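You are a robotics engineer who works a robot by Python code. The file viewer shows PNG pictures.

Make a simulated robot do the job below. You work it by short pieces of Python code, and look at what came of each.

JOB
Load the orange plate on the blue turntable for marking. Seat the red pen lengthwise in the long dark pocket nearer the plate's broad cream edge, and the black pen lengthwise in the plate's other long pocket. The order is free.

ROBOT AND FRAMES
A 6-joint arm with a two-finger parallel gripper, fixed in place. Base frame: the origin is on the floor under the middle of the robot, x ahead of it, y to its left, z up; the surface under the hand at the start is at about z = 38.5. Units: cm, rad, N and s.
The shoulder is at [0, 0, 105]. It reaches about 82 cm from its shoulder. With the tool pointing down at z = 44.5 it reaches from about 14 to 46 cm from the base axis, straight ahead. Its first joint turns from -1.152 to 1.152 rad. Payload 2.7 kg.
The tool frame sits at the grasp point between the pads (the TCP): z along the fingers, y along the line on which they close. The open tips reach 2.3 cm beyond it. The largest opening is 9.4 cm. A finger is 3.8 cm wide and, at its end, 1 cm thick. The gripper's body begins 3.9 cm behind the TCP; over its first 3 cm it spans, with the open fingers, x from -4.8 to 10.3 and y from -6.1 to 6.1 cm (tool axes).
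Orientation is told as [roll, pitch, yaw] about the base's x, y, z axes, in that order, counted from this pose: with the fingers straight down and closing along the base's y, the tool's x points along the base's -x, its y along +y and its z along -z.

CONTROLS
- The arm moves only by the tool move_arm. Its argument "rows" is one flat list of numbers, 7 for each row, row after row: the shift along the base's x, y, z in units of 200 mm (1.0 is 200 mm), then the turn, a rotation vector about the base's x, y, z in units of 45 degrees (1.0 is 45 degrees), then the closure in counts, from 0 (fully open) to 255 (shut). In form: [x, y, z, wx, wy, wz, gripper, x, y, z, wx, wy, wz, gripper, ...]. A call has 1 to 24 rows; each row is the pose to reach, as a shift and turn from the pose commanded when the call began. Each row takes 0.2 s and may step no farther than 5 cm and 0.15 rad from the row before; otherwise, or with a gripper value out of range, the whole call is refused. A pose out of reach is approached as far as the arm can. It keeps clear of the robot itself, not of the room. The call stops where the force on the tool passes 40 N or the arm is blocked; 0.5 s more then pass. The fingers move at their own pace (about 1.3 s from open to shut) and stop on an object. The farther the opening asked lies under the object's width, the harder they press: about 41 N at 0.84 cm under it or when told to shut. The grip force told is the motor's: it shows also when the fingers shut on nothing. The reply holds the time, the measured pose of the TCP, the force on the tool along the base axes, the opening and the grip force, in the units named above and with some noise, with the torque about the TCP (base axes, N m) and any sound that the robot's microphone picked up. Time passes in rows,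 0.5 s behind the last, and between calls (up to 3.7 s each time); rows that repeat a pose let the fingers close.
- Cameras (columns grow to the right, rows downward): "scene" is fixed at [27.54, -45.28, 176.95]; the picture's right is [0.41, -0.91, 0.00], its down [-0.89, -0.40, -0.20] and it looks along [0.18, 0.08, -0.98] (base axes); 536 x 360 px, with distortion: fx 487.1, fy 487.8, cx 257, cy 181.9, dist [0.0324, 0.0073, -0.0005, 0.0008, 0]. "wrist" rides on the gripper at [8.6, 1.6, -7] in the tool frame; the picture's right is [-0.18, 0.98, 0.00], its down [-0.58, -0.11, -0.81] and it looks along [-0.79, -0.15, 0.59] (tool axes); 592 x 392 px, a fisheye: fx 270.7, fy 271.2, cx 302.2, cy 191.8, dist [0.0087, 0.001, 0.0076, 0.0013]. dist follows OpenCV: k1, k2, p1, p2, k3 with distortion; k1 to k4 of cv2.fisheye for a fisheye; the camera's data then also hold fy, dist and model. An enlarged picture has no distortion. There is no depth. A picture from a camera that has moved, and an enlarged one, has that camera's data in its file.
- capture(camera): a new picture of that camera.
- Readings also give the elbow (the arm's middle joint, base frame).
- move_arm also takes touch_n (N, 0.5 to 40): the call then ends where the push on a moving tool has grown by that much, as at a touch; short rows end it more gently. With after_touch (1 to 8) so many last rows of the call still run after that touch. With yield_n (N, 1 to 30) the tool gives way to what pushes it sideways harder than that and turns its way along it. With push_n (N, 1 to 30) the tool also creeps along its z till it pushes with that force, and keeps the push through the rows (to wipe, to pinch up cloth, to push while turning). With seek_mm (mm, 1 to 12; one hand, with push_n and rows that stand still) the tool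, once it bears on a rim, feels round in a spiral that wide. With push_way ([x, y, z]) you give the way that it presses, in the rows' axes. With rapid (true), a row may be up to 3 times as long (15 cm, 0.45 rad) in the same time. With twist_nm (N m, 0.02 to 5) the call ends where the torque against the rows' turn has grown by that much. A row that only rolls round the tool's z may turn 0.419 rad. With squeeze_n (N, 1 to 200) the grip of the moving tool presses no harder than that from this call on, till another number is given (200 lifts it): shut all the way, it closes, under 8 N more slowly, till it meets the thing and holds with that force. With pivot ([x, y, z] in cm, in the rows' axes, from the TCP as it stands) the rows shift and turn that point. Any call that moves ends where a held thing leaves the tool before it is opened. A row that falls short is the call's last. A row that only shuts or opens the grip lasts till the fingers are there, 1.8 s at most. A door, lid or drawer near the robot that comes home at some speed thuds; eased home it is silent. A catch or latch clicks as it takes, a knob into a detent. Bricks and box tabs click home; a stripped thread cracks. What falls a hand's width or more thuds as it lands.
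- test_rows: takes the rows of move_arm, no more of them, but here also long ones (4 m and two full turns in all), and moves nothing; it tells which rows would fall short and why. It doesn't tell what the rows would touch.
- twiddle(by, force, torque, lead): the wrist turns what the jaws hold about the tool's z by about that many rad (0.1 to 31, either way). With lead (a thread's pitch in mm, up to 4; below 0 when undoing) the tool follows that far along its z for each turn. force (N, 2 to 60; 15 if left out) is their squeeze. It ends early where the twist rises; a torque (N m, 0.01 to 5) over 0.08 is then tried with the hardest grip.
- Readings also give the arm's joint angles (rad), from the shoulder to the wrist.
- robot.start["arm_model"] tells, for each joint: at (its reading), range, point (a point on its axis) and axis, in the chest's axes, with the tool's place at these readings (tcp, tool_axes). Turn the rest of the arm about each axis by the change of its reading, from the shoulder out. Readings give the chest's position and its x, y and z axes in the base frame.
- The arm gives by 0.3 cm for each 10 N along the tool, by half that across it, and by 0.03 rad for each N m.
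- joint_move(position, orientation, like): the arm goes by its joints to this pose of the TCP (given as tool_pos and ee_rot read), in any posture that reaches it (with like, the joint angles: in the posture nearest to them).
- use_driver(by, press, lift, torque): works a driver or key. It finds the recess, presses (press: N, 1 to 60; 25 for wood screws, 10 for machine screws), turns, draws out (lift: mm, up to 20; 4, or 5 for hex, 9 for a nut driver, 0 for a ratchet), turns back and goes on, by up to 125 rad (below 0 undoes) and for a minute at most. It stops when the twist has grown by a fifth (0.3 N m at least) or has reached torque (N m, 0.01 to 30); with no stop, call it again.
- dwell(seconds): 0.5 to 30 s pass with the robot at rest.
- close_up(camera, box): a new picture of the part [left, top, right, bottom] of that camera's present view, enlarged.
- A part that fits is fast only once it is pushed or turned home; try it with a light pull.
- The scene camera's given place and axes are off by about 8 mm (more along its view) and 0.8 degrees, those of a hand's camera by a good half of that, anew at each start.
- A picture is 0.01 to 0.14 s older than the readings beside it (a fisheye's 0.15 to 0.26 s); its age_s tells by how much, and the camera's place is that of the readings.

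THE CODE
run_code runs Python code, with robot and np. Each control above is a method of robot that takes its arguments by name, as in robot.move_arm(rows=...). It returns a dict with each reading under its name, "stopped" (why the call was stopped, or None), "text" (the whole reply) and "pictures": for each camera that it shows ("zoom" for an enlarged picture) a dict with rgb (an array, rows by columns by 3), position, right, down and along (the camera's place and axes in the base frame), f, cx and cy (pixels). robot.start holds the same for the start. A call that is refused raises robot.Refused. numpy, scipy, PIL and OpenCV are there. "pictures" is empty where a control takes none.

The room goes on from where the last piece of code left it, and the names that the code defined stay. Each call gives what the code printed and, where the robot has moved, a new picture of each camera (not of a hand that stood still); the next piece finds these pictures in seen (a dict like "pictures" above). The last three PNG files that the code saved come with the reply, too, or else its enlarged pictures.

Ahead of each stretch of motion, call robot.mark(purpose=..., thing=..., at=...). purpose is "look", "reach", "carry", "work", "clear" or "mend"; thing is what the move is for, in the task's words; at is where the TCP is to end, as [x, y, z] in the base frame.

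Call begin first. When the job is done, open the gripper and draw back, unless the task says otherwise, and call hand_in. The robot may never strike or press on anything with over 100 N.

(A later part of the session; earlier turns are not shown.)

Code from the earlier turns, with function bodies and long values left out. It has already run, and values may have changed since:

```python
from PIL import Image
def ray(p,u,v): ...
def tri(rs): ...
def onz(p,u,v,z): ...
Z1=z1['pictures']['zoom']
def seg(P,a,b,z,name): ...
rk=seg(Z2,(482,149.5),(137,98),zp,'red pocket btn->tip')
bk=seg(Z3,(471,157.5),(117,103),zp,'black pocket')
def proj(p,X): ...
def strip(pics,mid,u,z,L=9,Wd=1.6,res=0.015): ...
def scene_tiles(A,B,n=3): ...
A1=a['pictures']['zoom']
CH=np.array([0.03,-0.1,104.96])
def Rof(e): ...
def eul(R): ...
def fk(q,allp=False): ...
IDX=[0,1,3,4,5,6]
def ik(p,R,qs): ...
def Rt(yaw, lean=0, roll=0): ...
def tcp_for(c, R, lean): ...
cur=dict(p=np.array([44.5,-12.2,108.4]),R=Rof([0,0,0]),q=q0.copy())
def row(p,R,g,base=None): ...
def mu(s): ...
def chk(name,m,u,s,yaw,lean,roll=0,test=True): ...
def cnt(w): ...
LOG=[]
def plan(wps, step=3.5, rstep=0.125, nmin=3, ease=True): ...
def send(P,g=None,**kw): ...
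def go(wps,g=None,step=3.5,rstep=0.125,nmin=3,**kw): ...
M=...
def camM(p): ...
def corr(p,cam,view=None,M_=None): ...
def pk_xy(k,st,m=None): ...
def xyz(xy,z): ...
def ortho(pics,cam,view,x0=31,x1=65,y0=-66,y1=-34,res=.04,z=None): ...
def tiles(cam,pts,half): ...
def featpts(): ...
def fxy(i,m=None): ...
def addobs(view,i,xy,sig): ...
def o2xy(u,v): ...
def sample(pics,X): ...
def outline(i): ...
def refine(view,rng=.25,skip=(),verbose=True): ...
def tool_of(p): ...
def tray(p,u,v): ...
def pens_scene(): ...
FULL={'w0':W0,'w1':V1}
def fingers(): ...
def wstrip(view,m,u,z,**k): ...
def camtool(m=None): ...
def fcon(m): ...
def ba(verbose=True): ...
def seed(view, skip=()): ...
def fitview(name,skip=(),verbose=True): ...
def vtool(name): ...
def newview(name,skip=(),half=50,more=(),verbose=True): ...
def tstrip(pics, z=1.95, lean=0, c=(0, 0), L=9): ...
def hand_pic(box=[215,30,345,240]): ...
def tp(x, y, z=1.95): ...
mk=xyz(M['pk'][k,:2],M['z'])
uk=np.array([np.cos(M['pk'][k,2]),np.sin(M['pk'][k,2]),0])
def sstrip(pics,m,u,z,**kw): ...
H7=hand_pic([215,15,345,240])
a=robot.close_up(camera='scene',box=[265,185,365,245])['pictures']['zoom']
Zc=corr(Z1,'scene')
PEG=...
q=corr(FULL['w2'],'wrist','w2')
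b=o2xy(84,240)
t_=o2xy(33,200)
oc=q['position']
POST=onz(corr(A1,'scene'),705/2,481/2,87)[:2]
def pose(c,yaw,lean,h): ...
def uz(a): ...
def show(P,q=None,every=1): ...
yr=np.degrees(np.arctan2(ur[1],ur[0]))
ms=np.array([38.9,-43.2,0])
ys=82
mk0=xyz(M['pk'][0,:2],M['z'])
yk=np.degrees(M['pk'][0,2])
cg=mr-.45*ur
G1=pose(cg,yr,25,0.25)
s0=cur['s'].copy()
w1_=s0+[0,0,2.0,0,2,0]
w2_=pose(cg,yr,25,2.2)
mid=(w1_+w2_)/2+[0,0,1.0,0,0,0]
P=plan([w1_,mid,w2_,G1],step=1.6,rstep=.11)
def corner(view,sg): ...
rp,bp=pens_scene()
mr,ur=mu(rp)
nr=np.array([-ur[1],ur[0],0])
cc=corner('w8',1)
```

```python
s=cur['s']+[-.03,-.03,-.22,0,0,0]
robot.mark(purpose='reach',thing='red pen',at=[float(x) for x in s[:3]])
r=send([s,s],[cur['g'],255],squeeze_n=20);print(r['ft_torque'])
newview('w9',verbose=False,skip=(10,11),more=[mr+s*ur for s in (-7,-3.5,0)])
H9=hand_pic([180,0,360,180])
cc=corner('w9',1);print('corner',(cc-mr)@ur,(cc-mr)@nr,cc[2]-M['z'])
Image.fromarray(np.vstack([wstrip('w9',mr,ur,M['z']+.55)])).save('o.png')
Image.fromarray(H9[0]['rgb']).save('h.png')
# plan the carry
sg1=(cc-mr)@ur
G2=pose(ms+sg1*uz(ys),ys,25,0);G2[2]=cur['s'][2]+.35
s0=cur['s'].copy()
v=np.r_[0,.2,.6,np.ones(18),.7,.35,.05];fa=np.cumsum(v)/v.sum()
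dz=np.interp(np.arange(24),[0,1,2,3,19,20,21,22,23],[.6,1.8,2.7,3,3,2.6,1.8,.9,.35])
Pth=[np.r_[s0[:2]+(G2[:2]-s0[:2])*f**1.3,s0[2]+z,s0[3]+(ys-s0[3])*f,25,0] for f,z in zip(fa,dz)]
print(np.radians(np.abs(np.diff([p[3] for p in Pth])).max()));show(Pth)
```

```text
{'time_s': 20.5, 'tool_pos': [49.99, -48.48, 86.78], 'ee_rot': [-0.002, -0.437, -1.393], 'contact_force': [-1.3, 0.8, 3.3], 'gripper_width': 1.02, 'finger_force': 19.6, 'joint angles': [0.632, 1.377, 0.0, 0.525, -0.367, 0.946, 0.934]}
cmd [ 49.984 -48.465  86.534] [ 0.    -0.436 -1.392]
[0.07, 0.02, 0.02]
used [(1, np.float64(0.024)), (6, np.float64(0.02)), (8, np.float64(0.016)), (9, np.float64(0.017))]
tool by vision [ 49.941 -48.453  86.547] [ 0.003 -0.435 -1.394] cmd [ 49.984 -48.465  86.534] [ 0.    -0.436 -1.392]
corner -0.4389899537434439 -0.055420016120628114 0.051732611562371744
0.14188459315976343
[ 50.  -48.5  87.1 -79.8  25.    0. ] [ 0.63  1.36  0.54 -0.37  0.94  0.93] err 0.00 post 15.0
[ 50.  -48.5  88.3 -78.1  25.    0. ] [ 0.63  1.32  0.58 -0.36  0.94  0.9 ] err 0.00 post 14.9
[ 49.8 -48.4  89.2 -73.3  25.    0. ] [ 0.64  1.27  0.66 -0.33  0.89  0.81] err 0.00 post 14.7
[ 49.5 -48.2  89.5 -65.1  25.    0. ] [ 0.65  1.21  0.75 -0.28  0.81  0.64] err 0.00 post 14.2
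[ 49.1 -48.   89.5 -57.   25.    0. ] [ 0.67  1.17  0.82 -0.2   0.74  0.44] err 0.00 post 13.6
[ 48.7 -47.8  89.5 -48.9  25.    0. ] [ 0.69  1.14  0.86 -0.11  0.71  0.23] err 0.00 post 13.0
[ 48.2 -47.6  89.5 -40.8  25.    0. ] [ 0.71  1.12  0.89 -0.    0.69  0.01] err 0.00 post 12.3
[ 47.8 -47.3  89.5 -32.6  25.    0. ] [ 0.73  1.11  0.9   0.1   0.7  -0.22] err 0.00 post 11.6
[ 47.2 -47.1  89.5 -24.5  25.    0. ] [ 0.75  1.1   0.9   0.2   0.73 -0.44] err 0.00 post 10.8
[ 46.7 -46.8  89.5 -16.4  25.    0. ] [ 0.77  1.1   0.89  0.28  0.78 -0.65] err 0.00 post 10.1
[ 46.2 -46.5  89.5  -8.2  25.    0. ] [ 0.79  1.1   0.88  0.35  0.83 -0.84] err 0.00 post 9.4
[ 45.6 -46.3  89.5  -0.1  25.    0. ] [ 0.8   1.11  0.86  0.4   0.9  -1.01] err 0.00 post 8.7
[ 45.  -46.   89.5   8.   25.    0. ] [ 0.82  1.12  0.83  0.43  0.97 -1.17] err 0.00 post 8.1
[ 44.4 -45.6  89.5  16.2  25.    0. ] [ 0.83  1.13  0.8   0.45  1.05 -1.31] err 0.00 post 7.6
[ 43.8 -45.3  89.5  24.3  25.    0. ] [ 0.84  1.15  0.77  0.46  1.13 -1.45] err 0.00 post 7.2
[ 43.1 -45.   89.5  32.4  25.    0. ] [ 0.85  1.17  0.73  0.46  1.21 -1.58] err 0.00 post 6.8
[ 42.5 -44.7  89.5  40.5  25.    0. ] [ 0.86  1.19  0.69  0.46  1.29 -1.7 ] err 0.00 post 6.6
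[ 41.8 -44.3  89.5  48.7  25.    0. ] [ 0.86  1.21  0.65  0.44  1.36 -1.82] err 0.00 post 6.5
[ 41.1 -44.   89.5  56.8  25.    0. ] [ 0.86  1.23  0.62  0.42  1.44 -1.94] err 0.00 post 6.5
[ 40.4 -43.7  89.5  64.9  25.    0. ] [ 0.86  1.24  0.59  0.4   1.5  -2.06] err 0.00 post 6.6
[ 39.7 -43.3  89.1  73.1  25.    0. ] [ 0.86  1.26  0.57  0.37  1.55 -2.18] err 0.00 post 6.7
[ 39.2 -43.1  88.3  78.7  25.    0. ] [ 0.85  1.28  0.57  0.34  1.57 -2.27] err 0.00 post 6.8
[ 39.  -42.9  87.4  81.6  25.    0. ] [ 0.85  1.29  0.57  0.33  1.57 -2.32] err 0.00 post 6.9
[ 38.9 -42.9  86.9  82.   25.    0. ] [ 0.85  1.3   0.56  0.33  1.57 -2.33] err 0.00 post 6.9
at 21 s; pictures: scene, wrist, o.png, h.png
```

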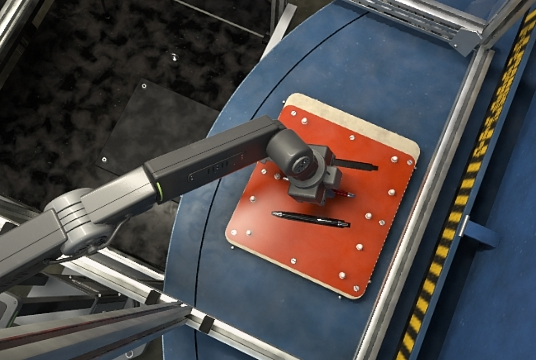

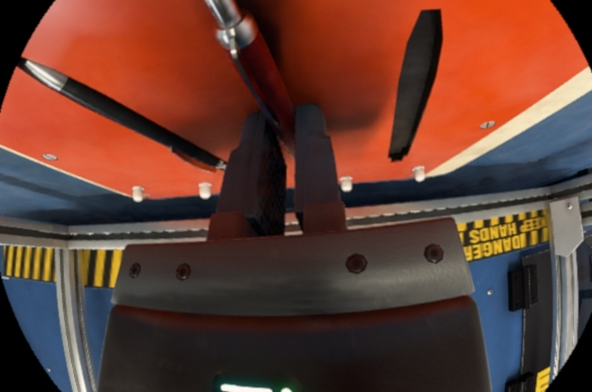

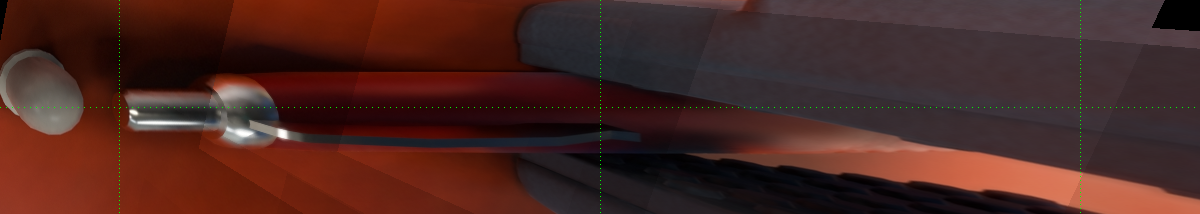

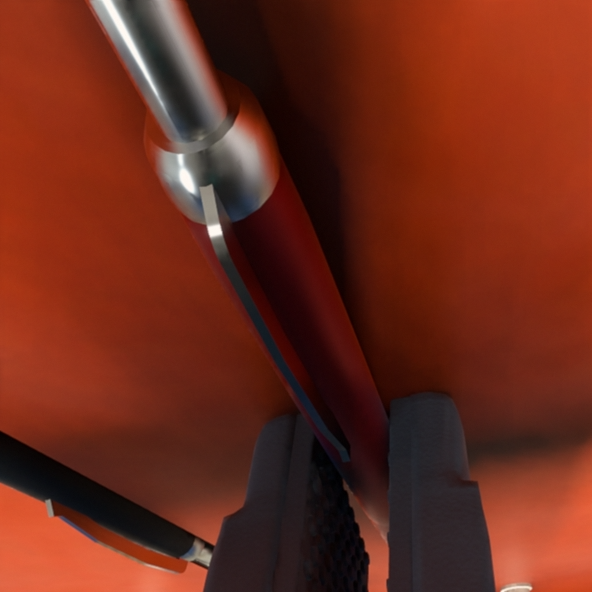

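```python
dz=np.interp(np.arange(24),[0,1,2,3,19,20,21,22,23],[.6,1.9,3.0,3.5,3.5,3.1,2.2,1.1,.45])
Pth=[np.r_[s0[:2]+(G2[:2]-s0[:2])*f**1.3,s0[2]+z,s0[3]+(ys-s0[3])*f,25,0] for f,z in zip(fa,dz)]
zg=s0[2]
robot.mark(purpose='carry',thing='red pen',at=[float(G2[0]),float(G2[1]),float(zg)])
r=send(Pth,255);print(r['ft_torque'])
H10=hand_pic([180,0,360,180])
newview('w10',verbose=False,skip=(10,11),more=[xyz(ms[:2],84.2)+s*uz(ys) for s in (-7,-3.5,0)])
cc=corner('w10',1);print('corner',cc,cc[2]-M['z'])
Image.fromarray(np.hstack([H9[0]['rgb'],H10[0]['rgb']])).save('h.png')
```

```text
{'time_s': 25.7, 'tool_pos': [38.87, -42.73, 86.97], 'ee_rot': [-0.002, -0.443, 1.436], 'contact_force': [1.0, 0.4, 0.7], 'gripper_width': 1.01, 'finger_force': 18.5, 'joint angles': [0.85, 1.307, 0.0, 0.557, 0.33, 1.576, -2.335]}
cmd [ 38.941 -42.91   86.984] [ 0.    -0.436  1.431]
[0.02, -0.01, -0.01]
used [(3, np.float64(0.021)), (5, np.float64(0.033)), (9, np.float64(0.02)), (0, np.float64(0.017))]
tool by vision [ 38.925 -42.954  86.968] [ 0.    -0.444  1.436] cmd [ 38.941 -42.91   86.984] [ 0.    -0.436  1.431]
corner [ 38.829 -43.657  84.084] 0.44485150591835065
at 26 s; pictures: scene, wrist, h.png
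```

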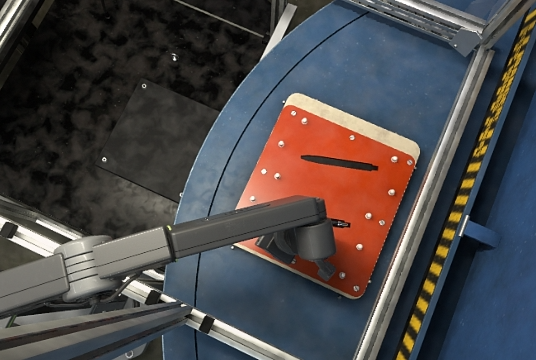

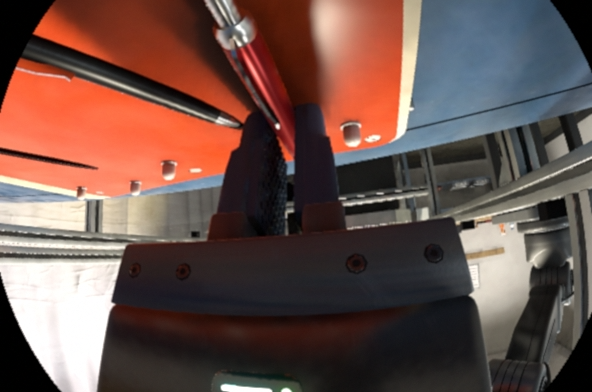

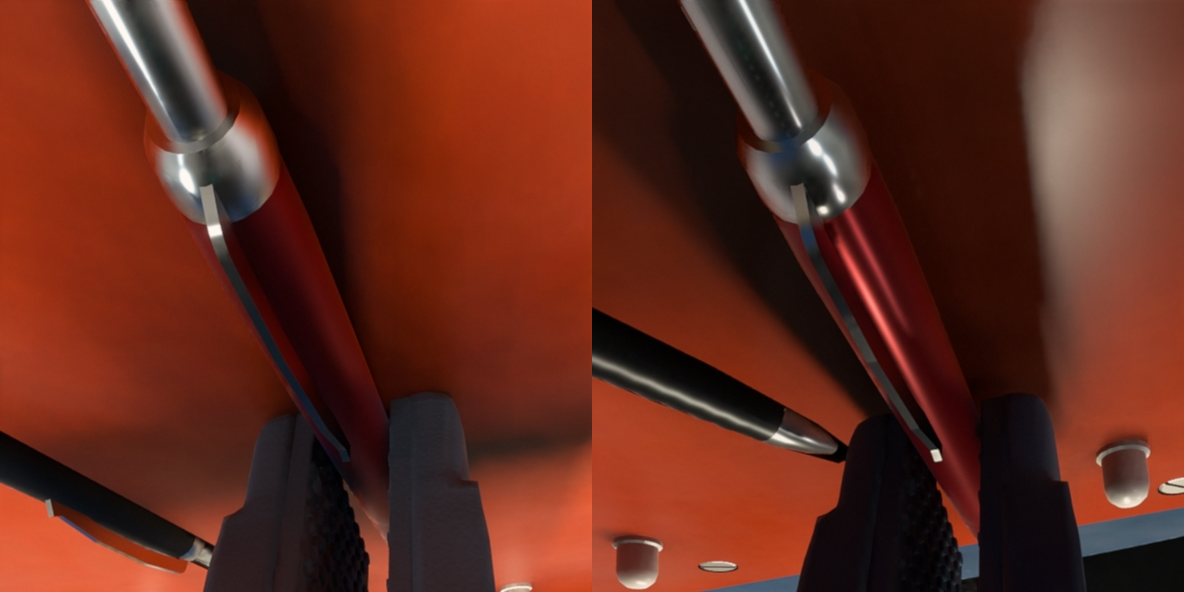

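```python
mk0=xyz(M['pk'][0,:2],M['z']);yk=np.degrees(M['pk'][0,2])
for L,s_ in ((50,.1),(51,.1),(52,.1)):
    show([pose(mk0+s_*uz(yk),yk,-L,h) for h in (0,)],[.58,1.3,0,.8,-1,.6,-1.66])
s=cur['s']+[0,0,-.41,0,0,0]
robot.mark(purpose='carry',thing='red pen',at=[float(x) for x in s[:3]])
r=send([s+[0,0,.12,0,0,0],s,s],[255,255,cnt(2.6)]);print(r['ft_torque'])
newview('w11',verbose=False,skip=(10,11),more=[xyz(ms[:2],84.2)+s*uz(ys) for s in (-7,-3.5,0,5)])
cc=corner('w11',1);print('corner',cc,cc[2]-M['z'])
Image.fromarray(np.vstack([wstrip('w11',ms,uz(ys),M['z']+.55)])).save('o.png')
```

```text
[ 56.  -49.1  86.6 105.5 -50.    0. ] [ 0.57  1.44  0.61 -1.03  0.64 -1.69] err 0.00 post 17.3
[ 56.  -49.   86.5 105.5 -51.    0. ] [ 0.57  1.43  0.64 -1.09  0.63 -1.63] err 0.00 post 17.3
[ 56.  -49.   86.5 105.5 -52.    0. ] [ 0.57  1.42  0.68 -1.15  0.62 -1.57] err 0.00 post 17.2
{'time_s': 26.8, 'tool_pos': [38.97, -42.71, 86.69], 'ee_rot': [-0.002, -0.439, 1.436], 'contact_force': [1.7, -0.7, 2.5], 'gripper_width': 2.62, 'finger_force': 0.0, 'joint angles': [0.848, 1.314, 0.0, 0.552, 0.33, 1.573, -2.334]}
cmd [ 38.941 -42.91   86.574] [ 0.    -0.436  1.431]
[-0.03, 0.0, 0.0]
used [(3, np.float64(0.02)), (5, 0.06), (9, np.float64(0.02)), (0, np.float64(0.019))]
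tool by vision [ 39.009 -42.928  86.568] [-0.002 -0.441  1.435] cmd [ 38.941 -42.91   86.574] [ 0.    -0.436  1.431]
corner [ 38.916 -43.64   83.686] 0.03145710535639523
at 27 s; pictures: scene, wrist, o.png
```

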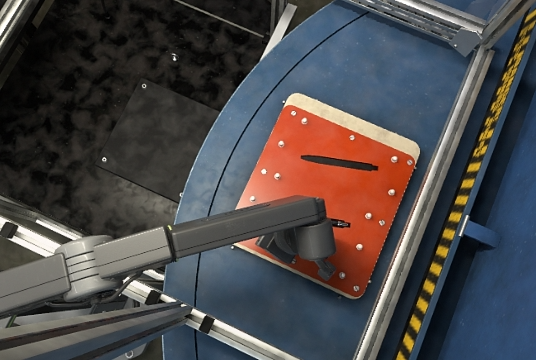

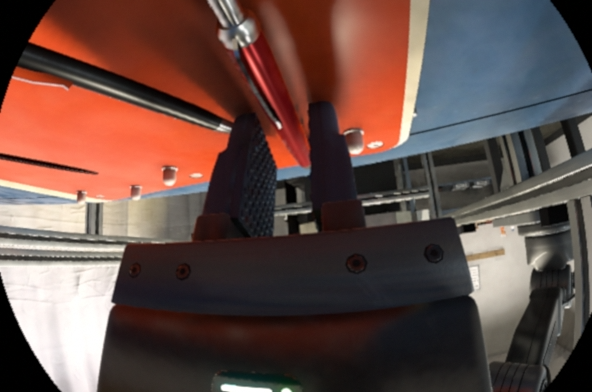

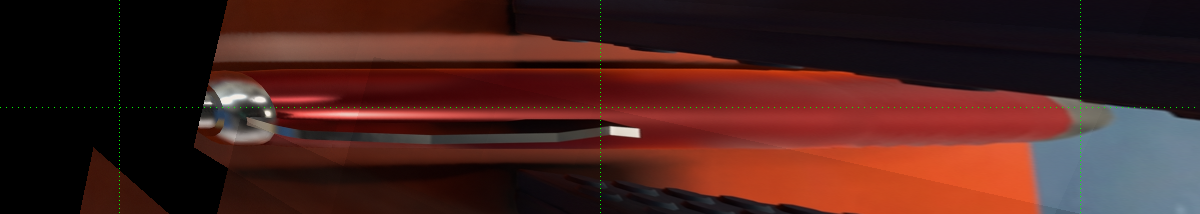

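```python
ys2=82.15;L2=-50
n=14;v=np.minimum(1,np.minimum(np.arange(1,n+1),np.arange(n,0,-1))/3);f=np.r_[0,np.cumsum(v)/v.sum()]
hh=np.interp(np.arange(n+1),[0,1,2,n-2,n-1,n],[.45,.75,.85,.85,.6,.3])
Pth=[]
for fi,h in zip(f,hh):
    L=25+(L2-25)*fi;R=Rt(ys2,L)
    sc_=1.26+(0.0-1.88*np.cos(np.radians(L2))-1.26)*fi
    zc=M['z']+h+1.88*np.sqrt(np.sin(np.radians(L))**2+.01*(1-fi))
    p=xyz((ms+sc_*uz(ys2))[:2],zc)-R@[0,0,2.3];Pth.append(np.r_[p,ys2,L,0])
show(Pth);print(pose(ms,ys2,L2,.3))
robot.mark(purpose='reach',thing='red pen',at=[float(x) for x in Pth[-1][:3]])
r=send(Pth);print(r['ft_torque'])
newview('w12',verbose=False,skip=(10,11),more=[xyz(ms[:2],84.2)+s*uz(ys) for s in (-7,-3.5,0,3.5,7)])
cc=corner('w12',-1);print('corner',(cc-ms)@uz(ys2),(cc-ms)@uz(ys2+90),cc[2]-M['z'])
Image.fromarray(np.vstack([wstrip('w12',ms,uz(ys2),M['z']+.55)])).save('o.png')
```

```text
[ 38.9 -42.9  87.   82.2  25.    0. ] [ 0.85  1.3   0.56  0.33  1.57 -2.33] err 0.00 post 7.0
[ 38.9 -42.9  87.3  82.2  22.9   0. ] [ 0.84  1.27  0.62  0.3   1.52 -2.33] err 0.00 post 7.2
[ 38.9 -42.9  87.3  82.2  18.8   0. ] [ 0.83  1.21  0.73  0.25  1.42 -2.33] err 0.00 post 7.8
[ 38.9 -42.9  87.2  82.2  12.5   0. ] [ 0.8   1.14  0.87  0.18  1.27 -2.3 ] err 0.00 post 8.8
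[ 39.  -42.8  87.1  82.2   6.2   0. ] [ 0.77  1.08  0.99  0.1   1.14 -2.25] err 0.00 post 9.8
[ 39.  -42.8  87.   82.2   0.    0. ] [ 0.75  1.04  1.1   0.    1.01 -2.18] err 0.00 post 10.8
[ 39.  -42.7  87.   82.2  -6.2   0. ] [ 0.72  0.99  1.2  -0.12  0.89 -2.08] err 0.00 post 11.8
[ 39.  -42.7  87.2  82.2 -12.5   0. ] [ 0.69  0.96  1.3  -0.26  0.79 -1.95] err 0.00 post 12.8
[ 39.  -42.6  87.3  82.2 -18.8   0. ] [ 0.67  0.93  1.39 -0.44  0.7  -1.78] err 0.00 post 13.6
[ 39.  -42.6  87.4  82.2 -25.    0. ] [ 0.65  0.91  1.48 -0.67  0.64 -1.57] err 0.00 post 14.3
[ 39.  -42.6  87.5  82.2 -31.2   0. ] [ 0.64  0.9   1.55 -0.91  0.61 -1.33] err 0.00 post 14.7
[ 39.  -42.6  87.5  82.2 -37.5   0. ] [ 0.63  0.9   1.61 -1.16  0.62 -1.09] err 0.00 post 14.9
[ 39.  -42.6  87.5  82.2 -43.8   0. ] [ 0.63  0.91  1.65 -1.37  0.67 -0.89] err 0.00 post 15.1
[ 39.  -42.6  87.2  82.2 -47.9   0. ] [ 0.63  0.92  1.67 -1.49  0.72 -0.78] err 0.00 post 15.2
[ 39.  -42.7  86.9  82.2 -50.    0. ] [ 0.62  0.94  1.67 -1.55  0.74 -0.72] err 0.00 post 15.3
[ 38.976 -42.652  86.873  82.15  -50.      0.   ]
{'time_s': 30.2, 'tool_pos': [39.03, -42.63, 86.94], 'ee_rot': [-0.003, 0.868, 1.433], 'contact_force': [0.9, 0.2, -0.3], 'gripper_width': 2.6, 'finger_force': 0.0, 'joint angles': [0.625, 0.937, 0.0, 1.667, -1.538, 0.738, -0.731]}
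cmd [ 38.976 -42.652  86.873] [0.    0.873 1.434]
[-0.03, -0.03, 0.0]
used [(1, np.float64(0.017)), (4, np.float64(0.019)), (5, np.float64(0.019)), (6, np.float64(0.018)), (7, np.float64(0.02)), (8, np.float64(0.016)), (9, np.float64(0.017))]
tool by vision [ 39.037 -42.574  87.004] [-0.002  0.858  1.43 ] cmd [ 38.976 -42.652  86.873] [0.    0.873 1.434]
corner 0.12908131481729682 -0.052287088241003435 0.43900140654849906
at 30 s; pictures: scene, wrist, o.png
```

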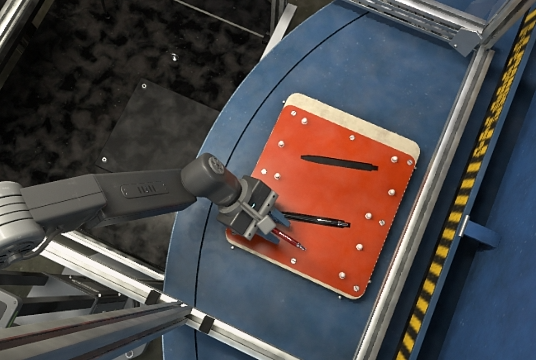

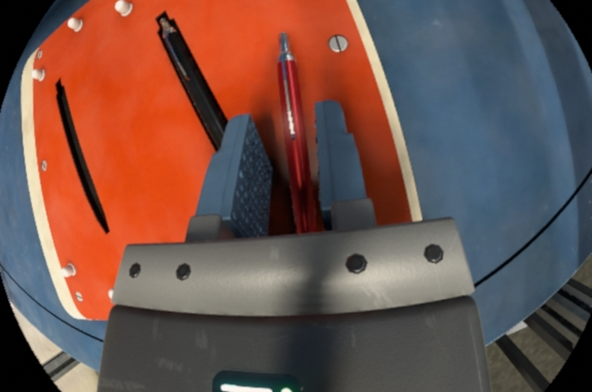

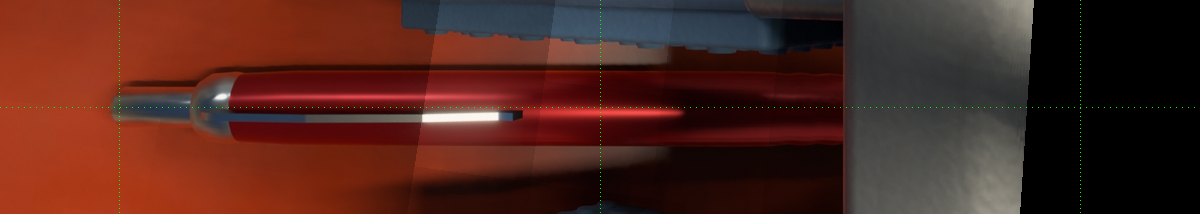

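```python
s=cur['s']+[-.03,-.1,-.29,0,0,0]
robot.mark(purpose='reach',thing='red pen',at=[float(x) for x in s[:3]])
r=send([s,s],[cur['g'],255],squeeze_n=20);print(r['ft_torque'])
newview('w13',verbose=False,skip=(10,11),more=[xyz(ms[:2],84.2)+s*uz(ys) for s in (-7,-3.5,0,3.5,7)])
H13=hand_pic([220,20,360,240])
cc=corner('w13',-1);print('corner',(cc-ms)@uz(ys2),(cc-ms)@uz(ys2+90),cc[2]-M['z'])
Image.fromarray(np.vstack([wstrip('w13',ms,uz(ys2),M['z']+.55)])).save('o.png')
```

```text
{'time_s': 31.6, 'tool_pos': [38.84, -42.65, 86.8], 'ee_rot': [-0.003, 0.871, 1.433], 'contact_force': [-1.2, 0.3, 3.2], 'gripper_width': 1.0, 'finger_force': 19.7, 'joint angles': [0.627, 0.942, 0.0, 1.667, -1.545, 0.742, -0.724]}
cmd [ 38.946 -42.752  86.583] [0.    0.873 1.434]
[0.04, 0.01, -0.01]
used [(1, np.float64(0.018)), (4, np.float64(0.019)), (5, np.float64(0.02)), (6, np.float64(0.018)), (7, np.float64(0.019)), (8, np.float64(0.018)), (9, np.float64(0.018))]
tool by vision [ 38.996 -42.684  86.633] [0.003 0.871 1.433] cmd [ 38.946 -42.752  86.583] [0.    0.873 1.434]
corner -0.02421485500492589 -0.018669790019850606 0.06816249646315953
at 32 s; pictures: scene, wrist, o.png
```

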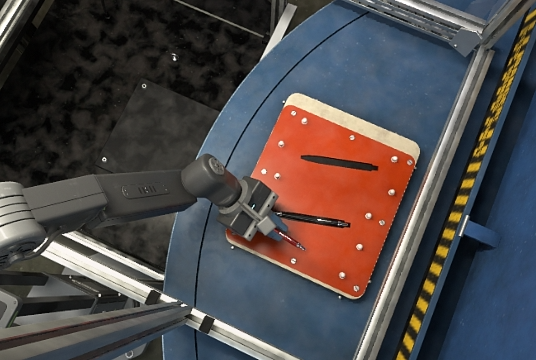

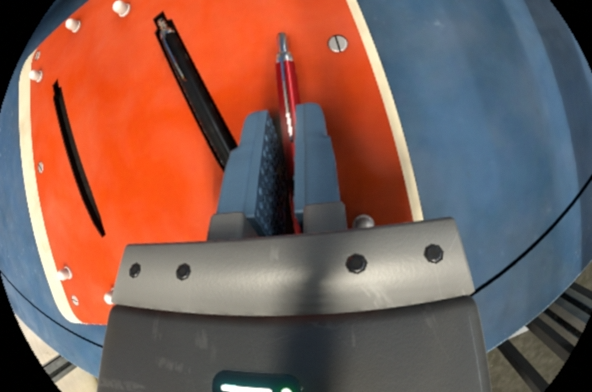

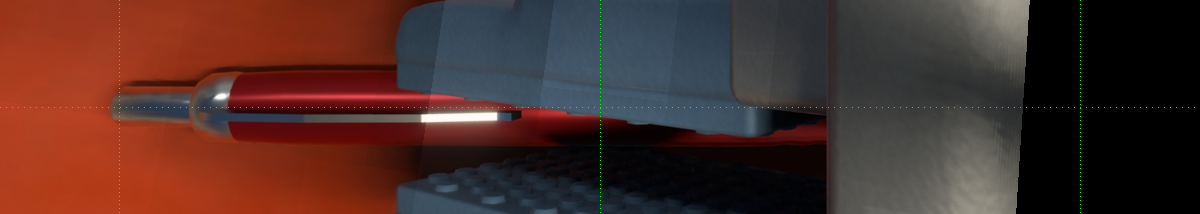

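```python
mk0=xyz(M['pk'][0,:2],M['z']);yk=np.degrees(M['pk'][0,2])
G3=pose(mk0+.1*uz(yk),yk,L2,.8)
s0=cur['s'].copy()
a_=s0+[0,0,2.0,0,0,0]+(G3-s0)*.02
b_=(s0+G3)/2;b_[2]=s0[2]+3.4
c_=G3+[0,0,1.0,0,0,0]-(G3-s0)*[.04,.04,0,.04,0,0]
P=plan([a_,b_,c_,G3],step=1.9,rstep=.1)
show(P)
robot.mark(purpose='carry',thing='red pen',at=[float(G3[0]),float(G3[1]),float(G3[2]-.7)])
r=send(P,255);print(r['ft_torque'])
newview('w14',verbose=False,skip=(8,9,10,11))
H14=hand_pic([220,20,360,240])
def rel(view):
    mk0=xyz(M['pk'][0,:2],M['z']);yk=np.degrees(M['pk'][0,2]);cc=corner(view,-1);R=vtool(view)[1]
    print('corner',(cc-mk0)@uz(yk),(cc-mk0)@uz(yk+90),cc[2]-M['z'],'yaw err',np.degrees(np.arctan2(R[1,1],R[0,1]))%360-90-yk)
rel('w14')
a=robot.close_up(camera='scene',box=[290,135,390,195])['pictures']['zoom']
Image.fromarray(np.vstack([wstrip('w14',mk0,uz(yk),M['z']),wstrip('w14',mk0,uz(yk),M['z']+1.3),sstrip([a],mk0,uz(yk),M['z']+1.3)])).save('o.png')
Image.fromarray(np.hstack([H13[0]['rgb'],H14[0]['rgb']])).save('h.png')
```

```text
[ 39.  -42.8  87.2  82.2 -50.    0. ] [ 0.63  0.93  1.67 -1.54  0.74 -0.73] err 0.00 post 15.2
[ 39.2 -42.9  88.4  82.5 -50.    0. ] [ 0.62  0.91  1.67 -1.51  0.74 -0.77] err 0.00 post 15.3
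[ 40.7 -43.4  89.3  84.6 -50.    0. ] [ 0.62  0.92  1.62 -1.49  0.73 -0.84] err 0.00 post 15.5
[ 42.5 -44.1  89.6  87.  -50.    0. ] [ 0.61  0.94  1.55 -1.47  0.71 -0.91] err 0.00 post 15.7
[ 44.3 -44.7  89.8  89.4 -50.    0. ] [ 0.61  0.97  1.48 -1.45  0.69 -0.97] err 0.00 post 15.9
[ 46.  -45.4  89.9  91.9 -50.    0. ] [ 0.6   1.01  1.4  -1.42  0.68 -1.05] err 0.00 post 16.1
[ 47.8 -46.   90.   94.3 -50.    0. ] [ 0.6   1.05  1.31 -1.38  0.66 -1.13] err 0.00 post 16.3
[ 49.6 -46.7  89.9  96.7 -50.    0. ] [ 0.59  1.1   1.21 -1.34  0.64 -1.22] err 0.00 post 16.5
[ 51.3 -47.3  89.6  99.2 -50.    0. ] [ 0.58  1.16  1.1  -1.28  0.63 -1.31] err 0.00 post 16.7
[ 53.1 -48.   89.2 101.6 -50.    0. ] [ 0.58  1.23  0.97 -1.21  0.62 -1.43] err 0.00 post 16.9
[ 54.8 -48.6  88.6 103.9 -50.    0. ] [ 0.57  1.32  0.81 -1.12  0.63 -1.57] err 0.00 post 17.1
[ 55.7 -48.9  87.9 105.1 -50.    0. ] [ 0.57  1.39  0.68 -1.05  0.64 -1.66] err 0.00 post 17.3
[ 56.  -49.1  87.4 105.5 -50.    0. ] [ 0.57  1.42  0.62 -1.03  0.64 -1.69] err 0.00 post 17.3
{'time_s': 35.0, 'tool_pos': [56.11, -49.01, 87.53], 'ee_rot': [0.001, 0.867, 1.847], 'contact_force': [-0.5, -0.2, -0.1], 'gripper_width': 1.0, 'finger_force': 19.5, 'joint angles': [0.565, 1.422, 0.0, 0.618, -1.012, 0.644, -1.71]}
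cmd [ 55.998 -49.055  87.364] [0.    0.873 1.842]
[0.03, -0.01, 0.04]
used [(0, np.float64(0.019)), (1, np.float64(0.018)), (6, np.float64(0.018))]
tool by vision [ 56.035 -48.986  87.35 ] [-0.     0.868  1.835] cmd [ 55.998 -49.055  87.364] [0.    0.873 1.842]
corner 0.1584032547005123 -0.05566263152899169 0.7701843448279249 yaw err -0.4030306374156254
at 35 s; pictures: scene, wrist, o.png, h.png
```

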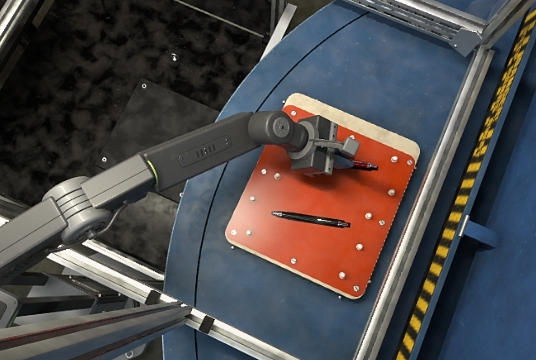

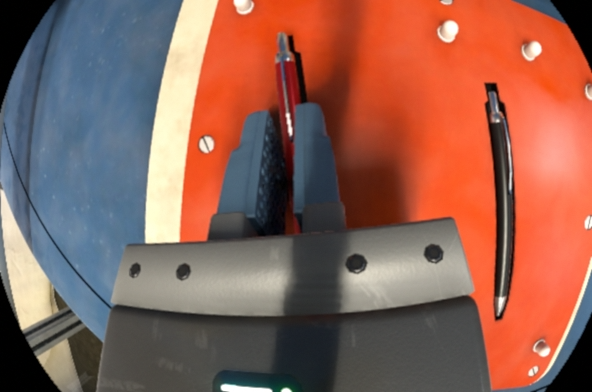

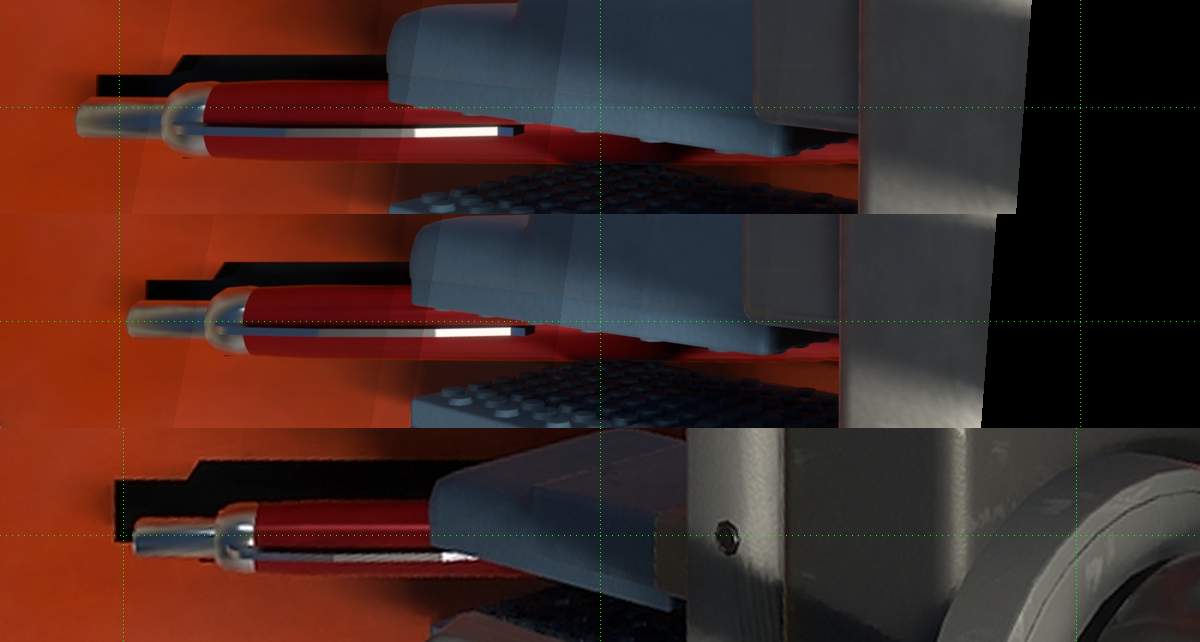

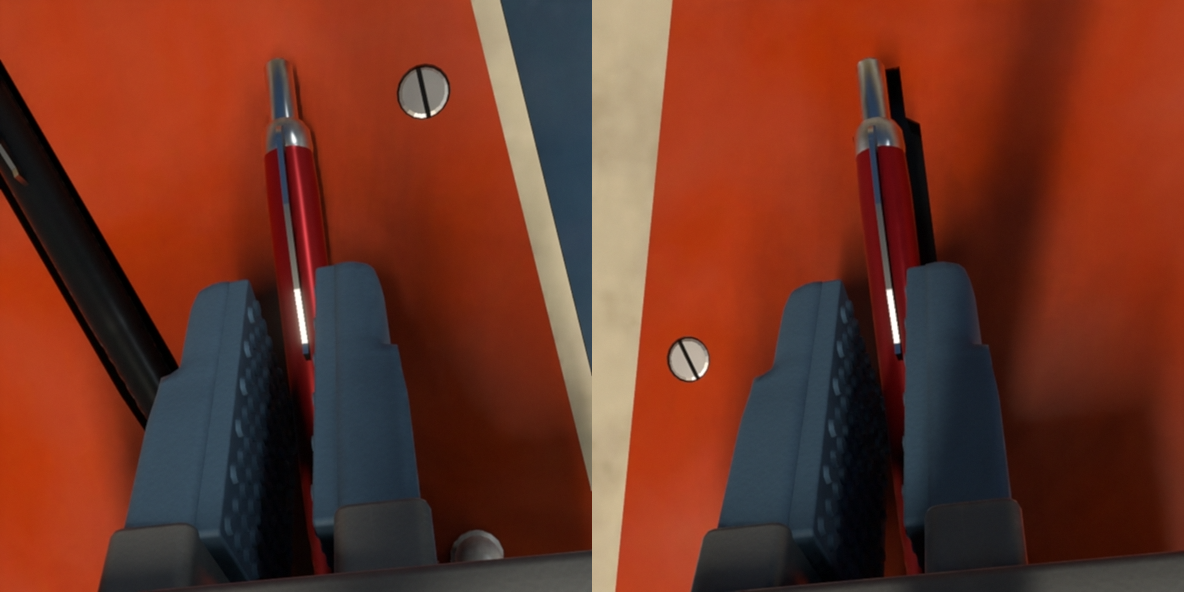

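```python
d=.04*uz(yk+90)-.06*uz(yk)
s=cur['s']+[d[0],d[1],-.72,.25,0,0]
robot.mark(purpose='carry',thing='red pen',at=[float(x) for x in s[:3]])
r=go([s],step=.8,touch_n=6);print(r['ft_torque'])
newview('w15',verbose=False,skip=(8,9,10,11));rel('w15')
a=robot.close_up(camera='scene',box=[290,135,390,195])['pictures']['zoom']
Image.fromarray(np.vstack([wstrip('w15',mk0,uz(yk),M['z']),wstrip('w15',mk0,uz(yk),M['z']+.55),sstrip([a],mk0,uz(yk),M['z']+.55)])).save('o.png')
```

```text
{'time_s': 35.9, 'tool_pos': [55.98, -49.16, 86.66], 'ee_rot': [-0.001, 0.869, 1.845], 'contact_force': [-0.3, 1.6, 1.8], 'gripper_width': 1.0, 'finger_force': 19.4, 'joint angles': [0.567, 1.45, 0.0, 0.588, -1.009, 0.644, -1.716]}
cmd [ 55.976 -49.124  86.644] [0.    0.873 1.847]
[-0.04, 0.03, 0.01]
used [(0, np.float64(0.018)), (6, np.float64(0.017))]
tool by vision [ 56.016 -49.087  86.649] [0.001 0.869 1.845] cmd [ 55.976 -49.124  86.644] [0.    0.873 1.847]
corner 0.061405649344532874 -0.0008067406242763817 0.06678947471381491 yaw err 0.10506614333237962
at 36 s; pictures: scene, wrist, o.png
```

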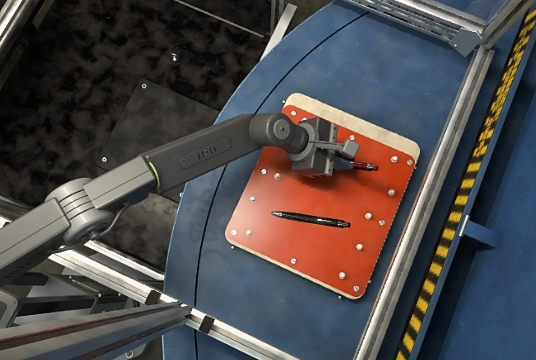

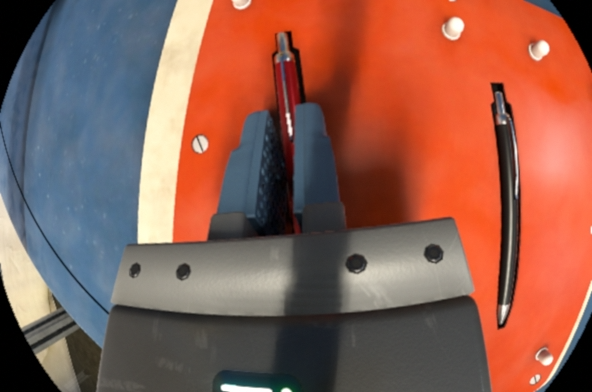

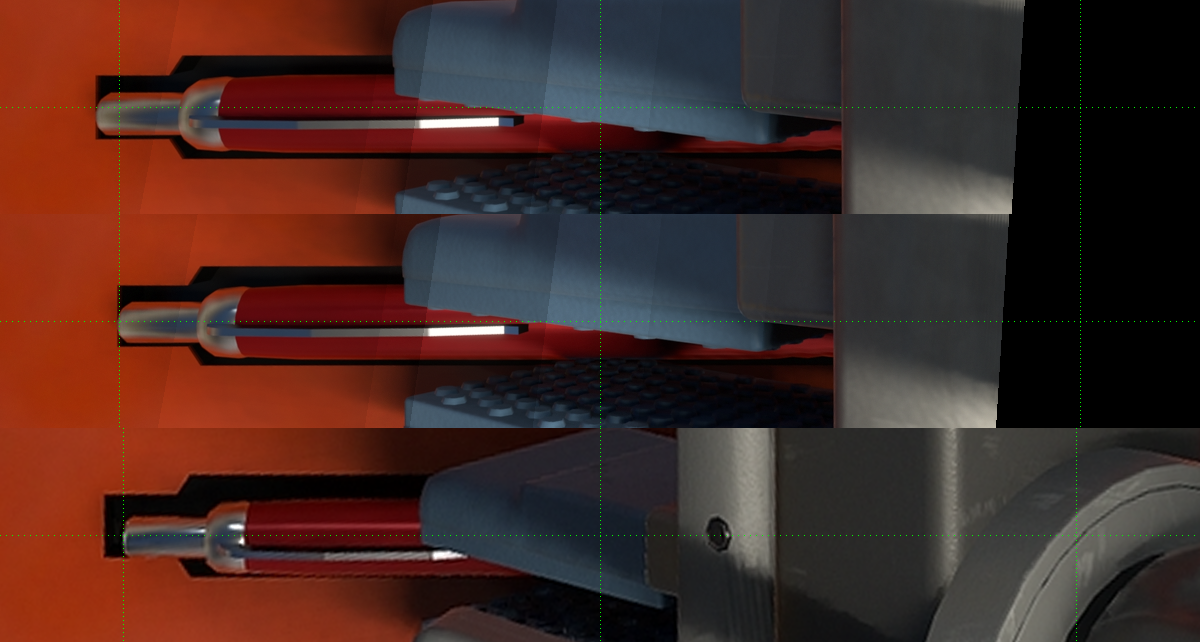

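```python
robot.mark(purpose='clear',thing='red pen',at=[float(x) for x in cur['p']+[0,0,.05]])
r=send([cur['s']+[0,0,.05,0,0,0]],cnt(2.8))
newview('w16',verbose=False,skip=(8,9,10,11))
a=robot.close_up(camera='scene',box=[290,135,390,195])['pictures']['zoom']
Image.fromarray(np.vstack([wstrip('w16',mk0,uz(yk),M['z']),sstrip([a],mk0,uz(yk),M['z'])])).save('o.png')
```

```text
{'time_s': 36.7, 'tool_pos': [55.89, -49.0, 86.84], 'ee_rot': [-0.001, 0.869, 1.845], 'contact_force': [0.3, 0.1, 0.7], 'gripper_width': 2.8, 'finger_force': 0.1, 'joint angles': [0.567, 1.44, 0.0, 0.611, -1.021, 0.639, -1.698]}
cmd [ 55.976 -49.124  86.694] [0.    0.873 1.847]
used [(0, np.float64(0.019)), (6, np.float64(0.017))]
tool by vision [ 55.991 -48.964  86.656] [-0.002  0.868  1.843] cmd [ 55.976 -49.124  86.694] [0.    0.873 1.847]
at 37 s; pictures: scene, wrist, o.png
```

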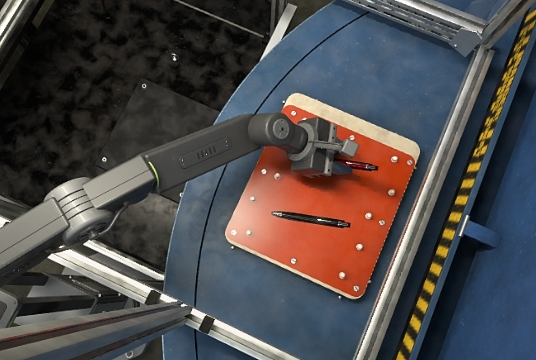

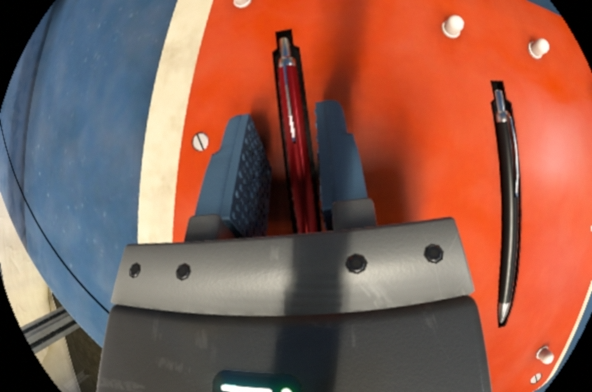

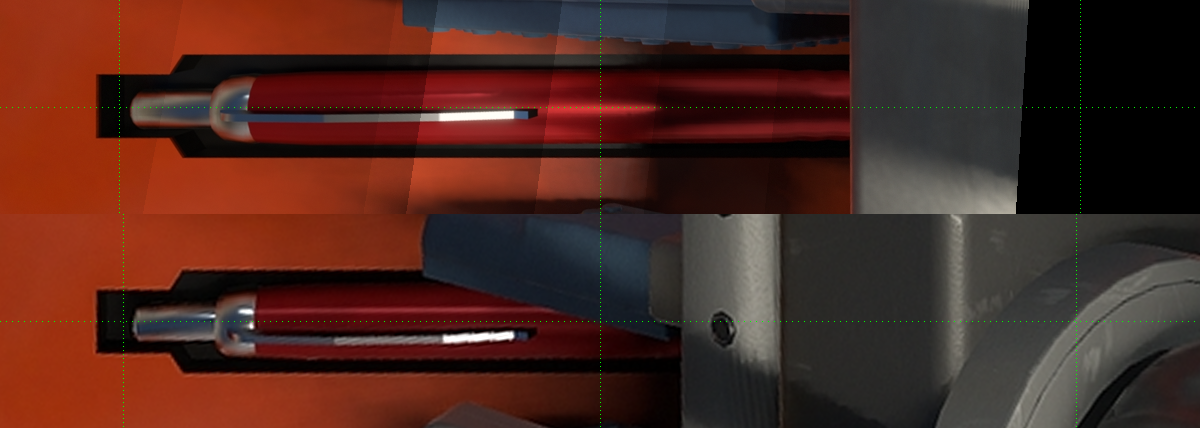

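```python
s0=cur['s'].copy()
E=np.array([50,-36.5,100,s0[3],-45,0])
P=plan([s0+[-.3,1.2,3,0,0,0],E],step=3.0)
show(P)
robot.mark(purpose='clear',thing='red pen',at=[float(x) for x in E[:3]])
r=send(P,[cur['g']]*2+[0]*(len(P)-2))
newview('w17',verbose=False,skip=(8,9,10,11))
ims=[]
for k in (0,1):
    m_=xyz(M['pk'][k,:2],M['z']);u_=uz(np.degrees(M['pk'][k,2]))
    tl=scene_tiles(*(rk,bk)[k])
    ims+=[sstrip(tl,m_,u_,M['z']),wstrip('w17',m_,u_,M['z'])]
Image.fromarray(np.vstack(ims)).save('o.png')
a=robot.close_up(camera='scene',box=[215,85,435,305])['pictures']['zoom']
Image.fromarray(np.hstack([Z1['rgb'],a['rgb']])).save('ba.png')
```

```text
[ 55.9 -48.8  87.6 105.8 -50.    0. ] [ 0.57  1.4   0.67 -1.05  0.63 -1.66] err 0.00 post 17.3
[ 55.7 -48.1  89.4 105.8 -50.    0. ] [ 0.56  1.31  0.78 -1.09  0.62 -1.62] err 0.00 post 17.5
[ 55.2 -46.6  91.7 105.8 -49.8   0. ] [ 0.55  1.2   0.94 -1.13  0.61 -1.55] err 0.00 post 17.9
[ 54.5 -44.9  93.9 105.8 -49.3   0. ] [ 0.53  1.09  1.07 -1.16  0.61 -1.51] err 0.00 post 18.5
[ 53.6 -43.   95.9 105.8 -48.5   0. ] [ 0.52  0.99  1.2  -1.16  0.61 -1.48] err 0.00 post 19.0
[ 52.5 -41.   97.5 105.8 -47.5   0. ] [ 0.5   0.9   1.31 -1.16  0.62 -1.45] err 0.00 post 19.7
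[ 51.3 -38.8  98.9 105.8 -46.3   0. ] [ 0.47  0.81  1.42 -1.15  0.62 -1.44] err 0.00 post 20.4
[ 50.4 -37.3  99.7 105.8 -45.4   0. ] [ 0.46  0.76  1.49 -1.14  0.62 -1.43] err 0.00 post 21.0
[ 50.  -36.5 100.  105.8 -45.    0. ] [ 0.45  0.73  1.53 -1.13  0.63 -1.42] err 0.00 post 21.3
{'time_s': 38.9, 'tool_pos': [49.87, -36.42, 99.9], 'ee_rot': [0.003, 0.785, 1.851], 'contact_force': [-0.3, 0.9, 0.5], 'gripper_width': 9.41, 'finger_force': 0.1, 'joint angles': [0.449, 0.728, 0.0, 1.532, -1.133, 0.623, -1.422]}
cmd [ 50.  -36.5 100. ] [0.    0.785 1.847]
used [(1, np.float64(0.017)), (3, np.float64(0.017)), (5, np.float64(0.017)), (6, np.float64(0.018))]
tool by vision [ 49.996 -36.572  99.96 ] [0.    0.785 1.848] cmd [ 50.  -36.5 100. ] [0.    0.785 1.847]
at 39 s; pictures: scene, wrist, o.png, ba.png
```

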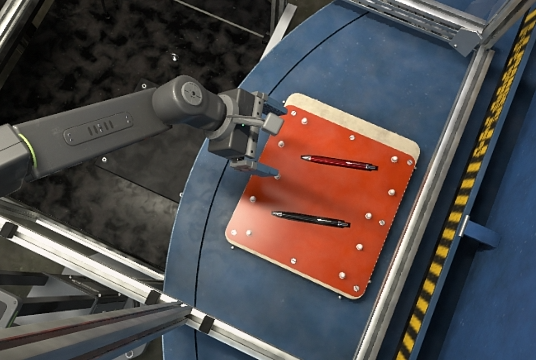

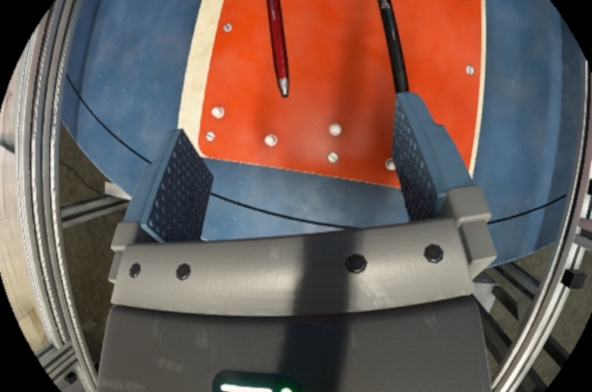

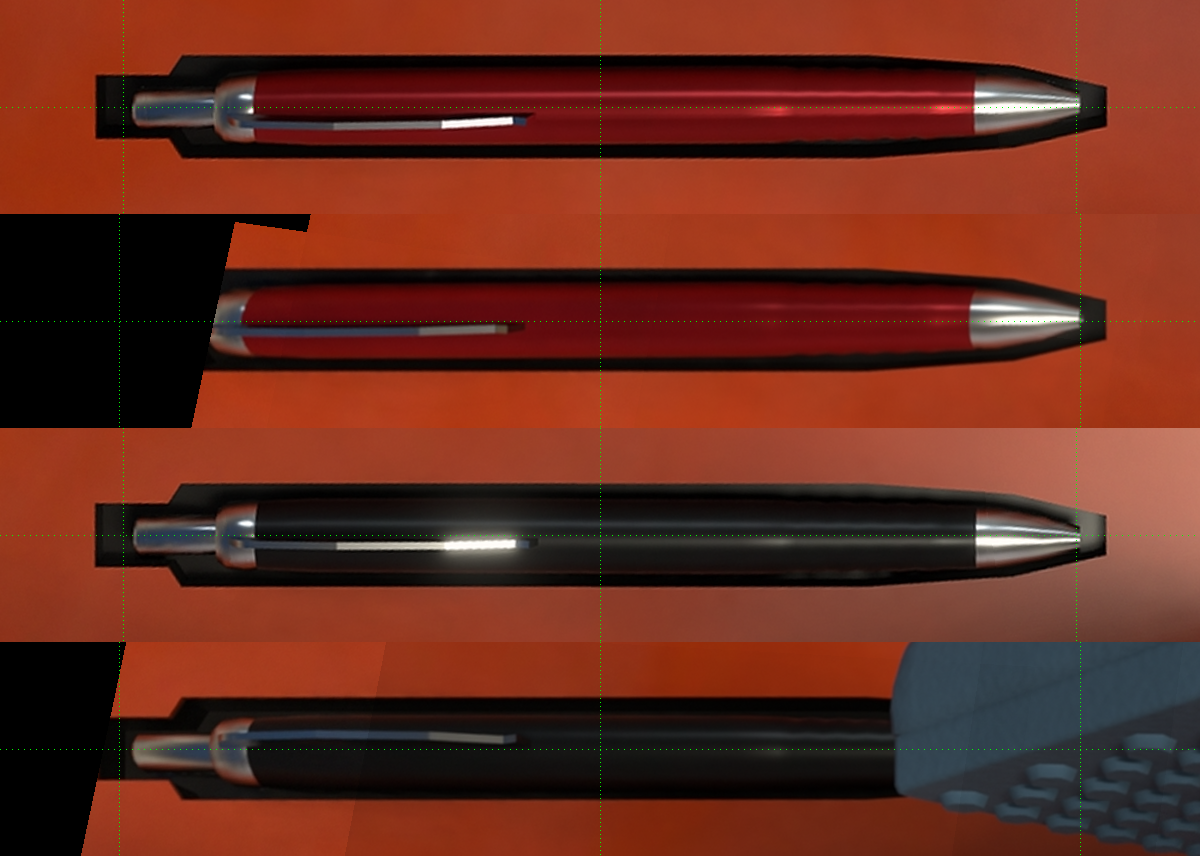

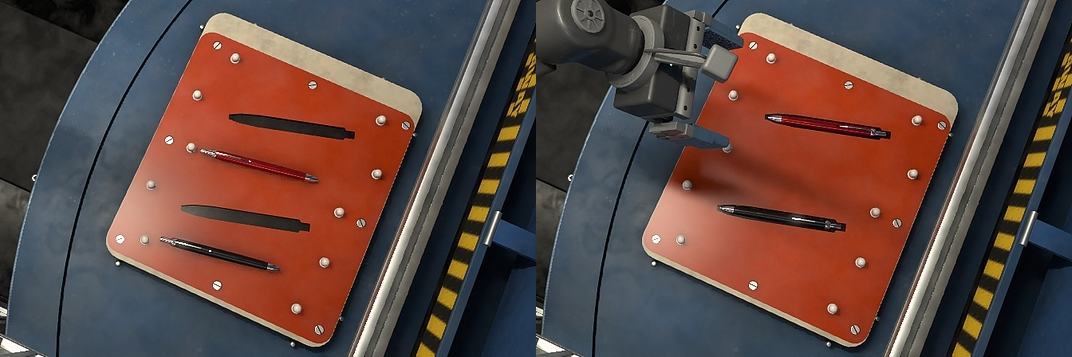

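Request:
hand_in()

```text
Handed in.
```

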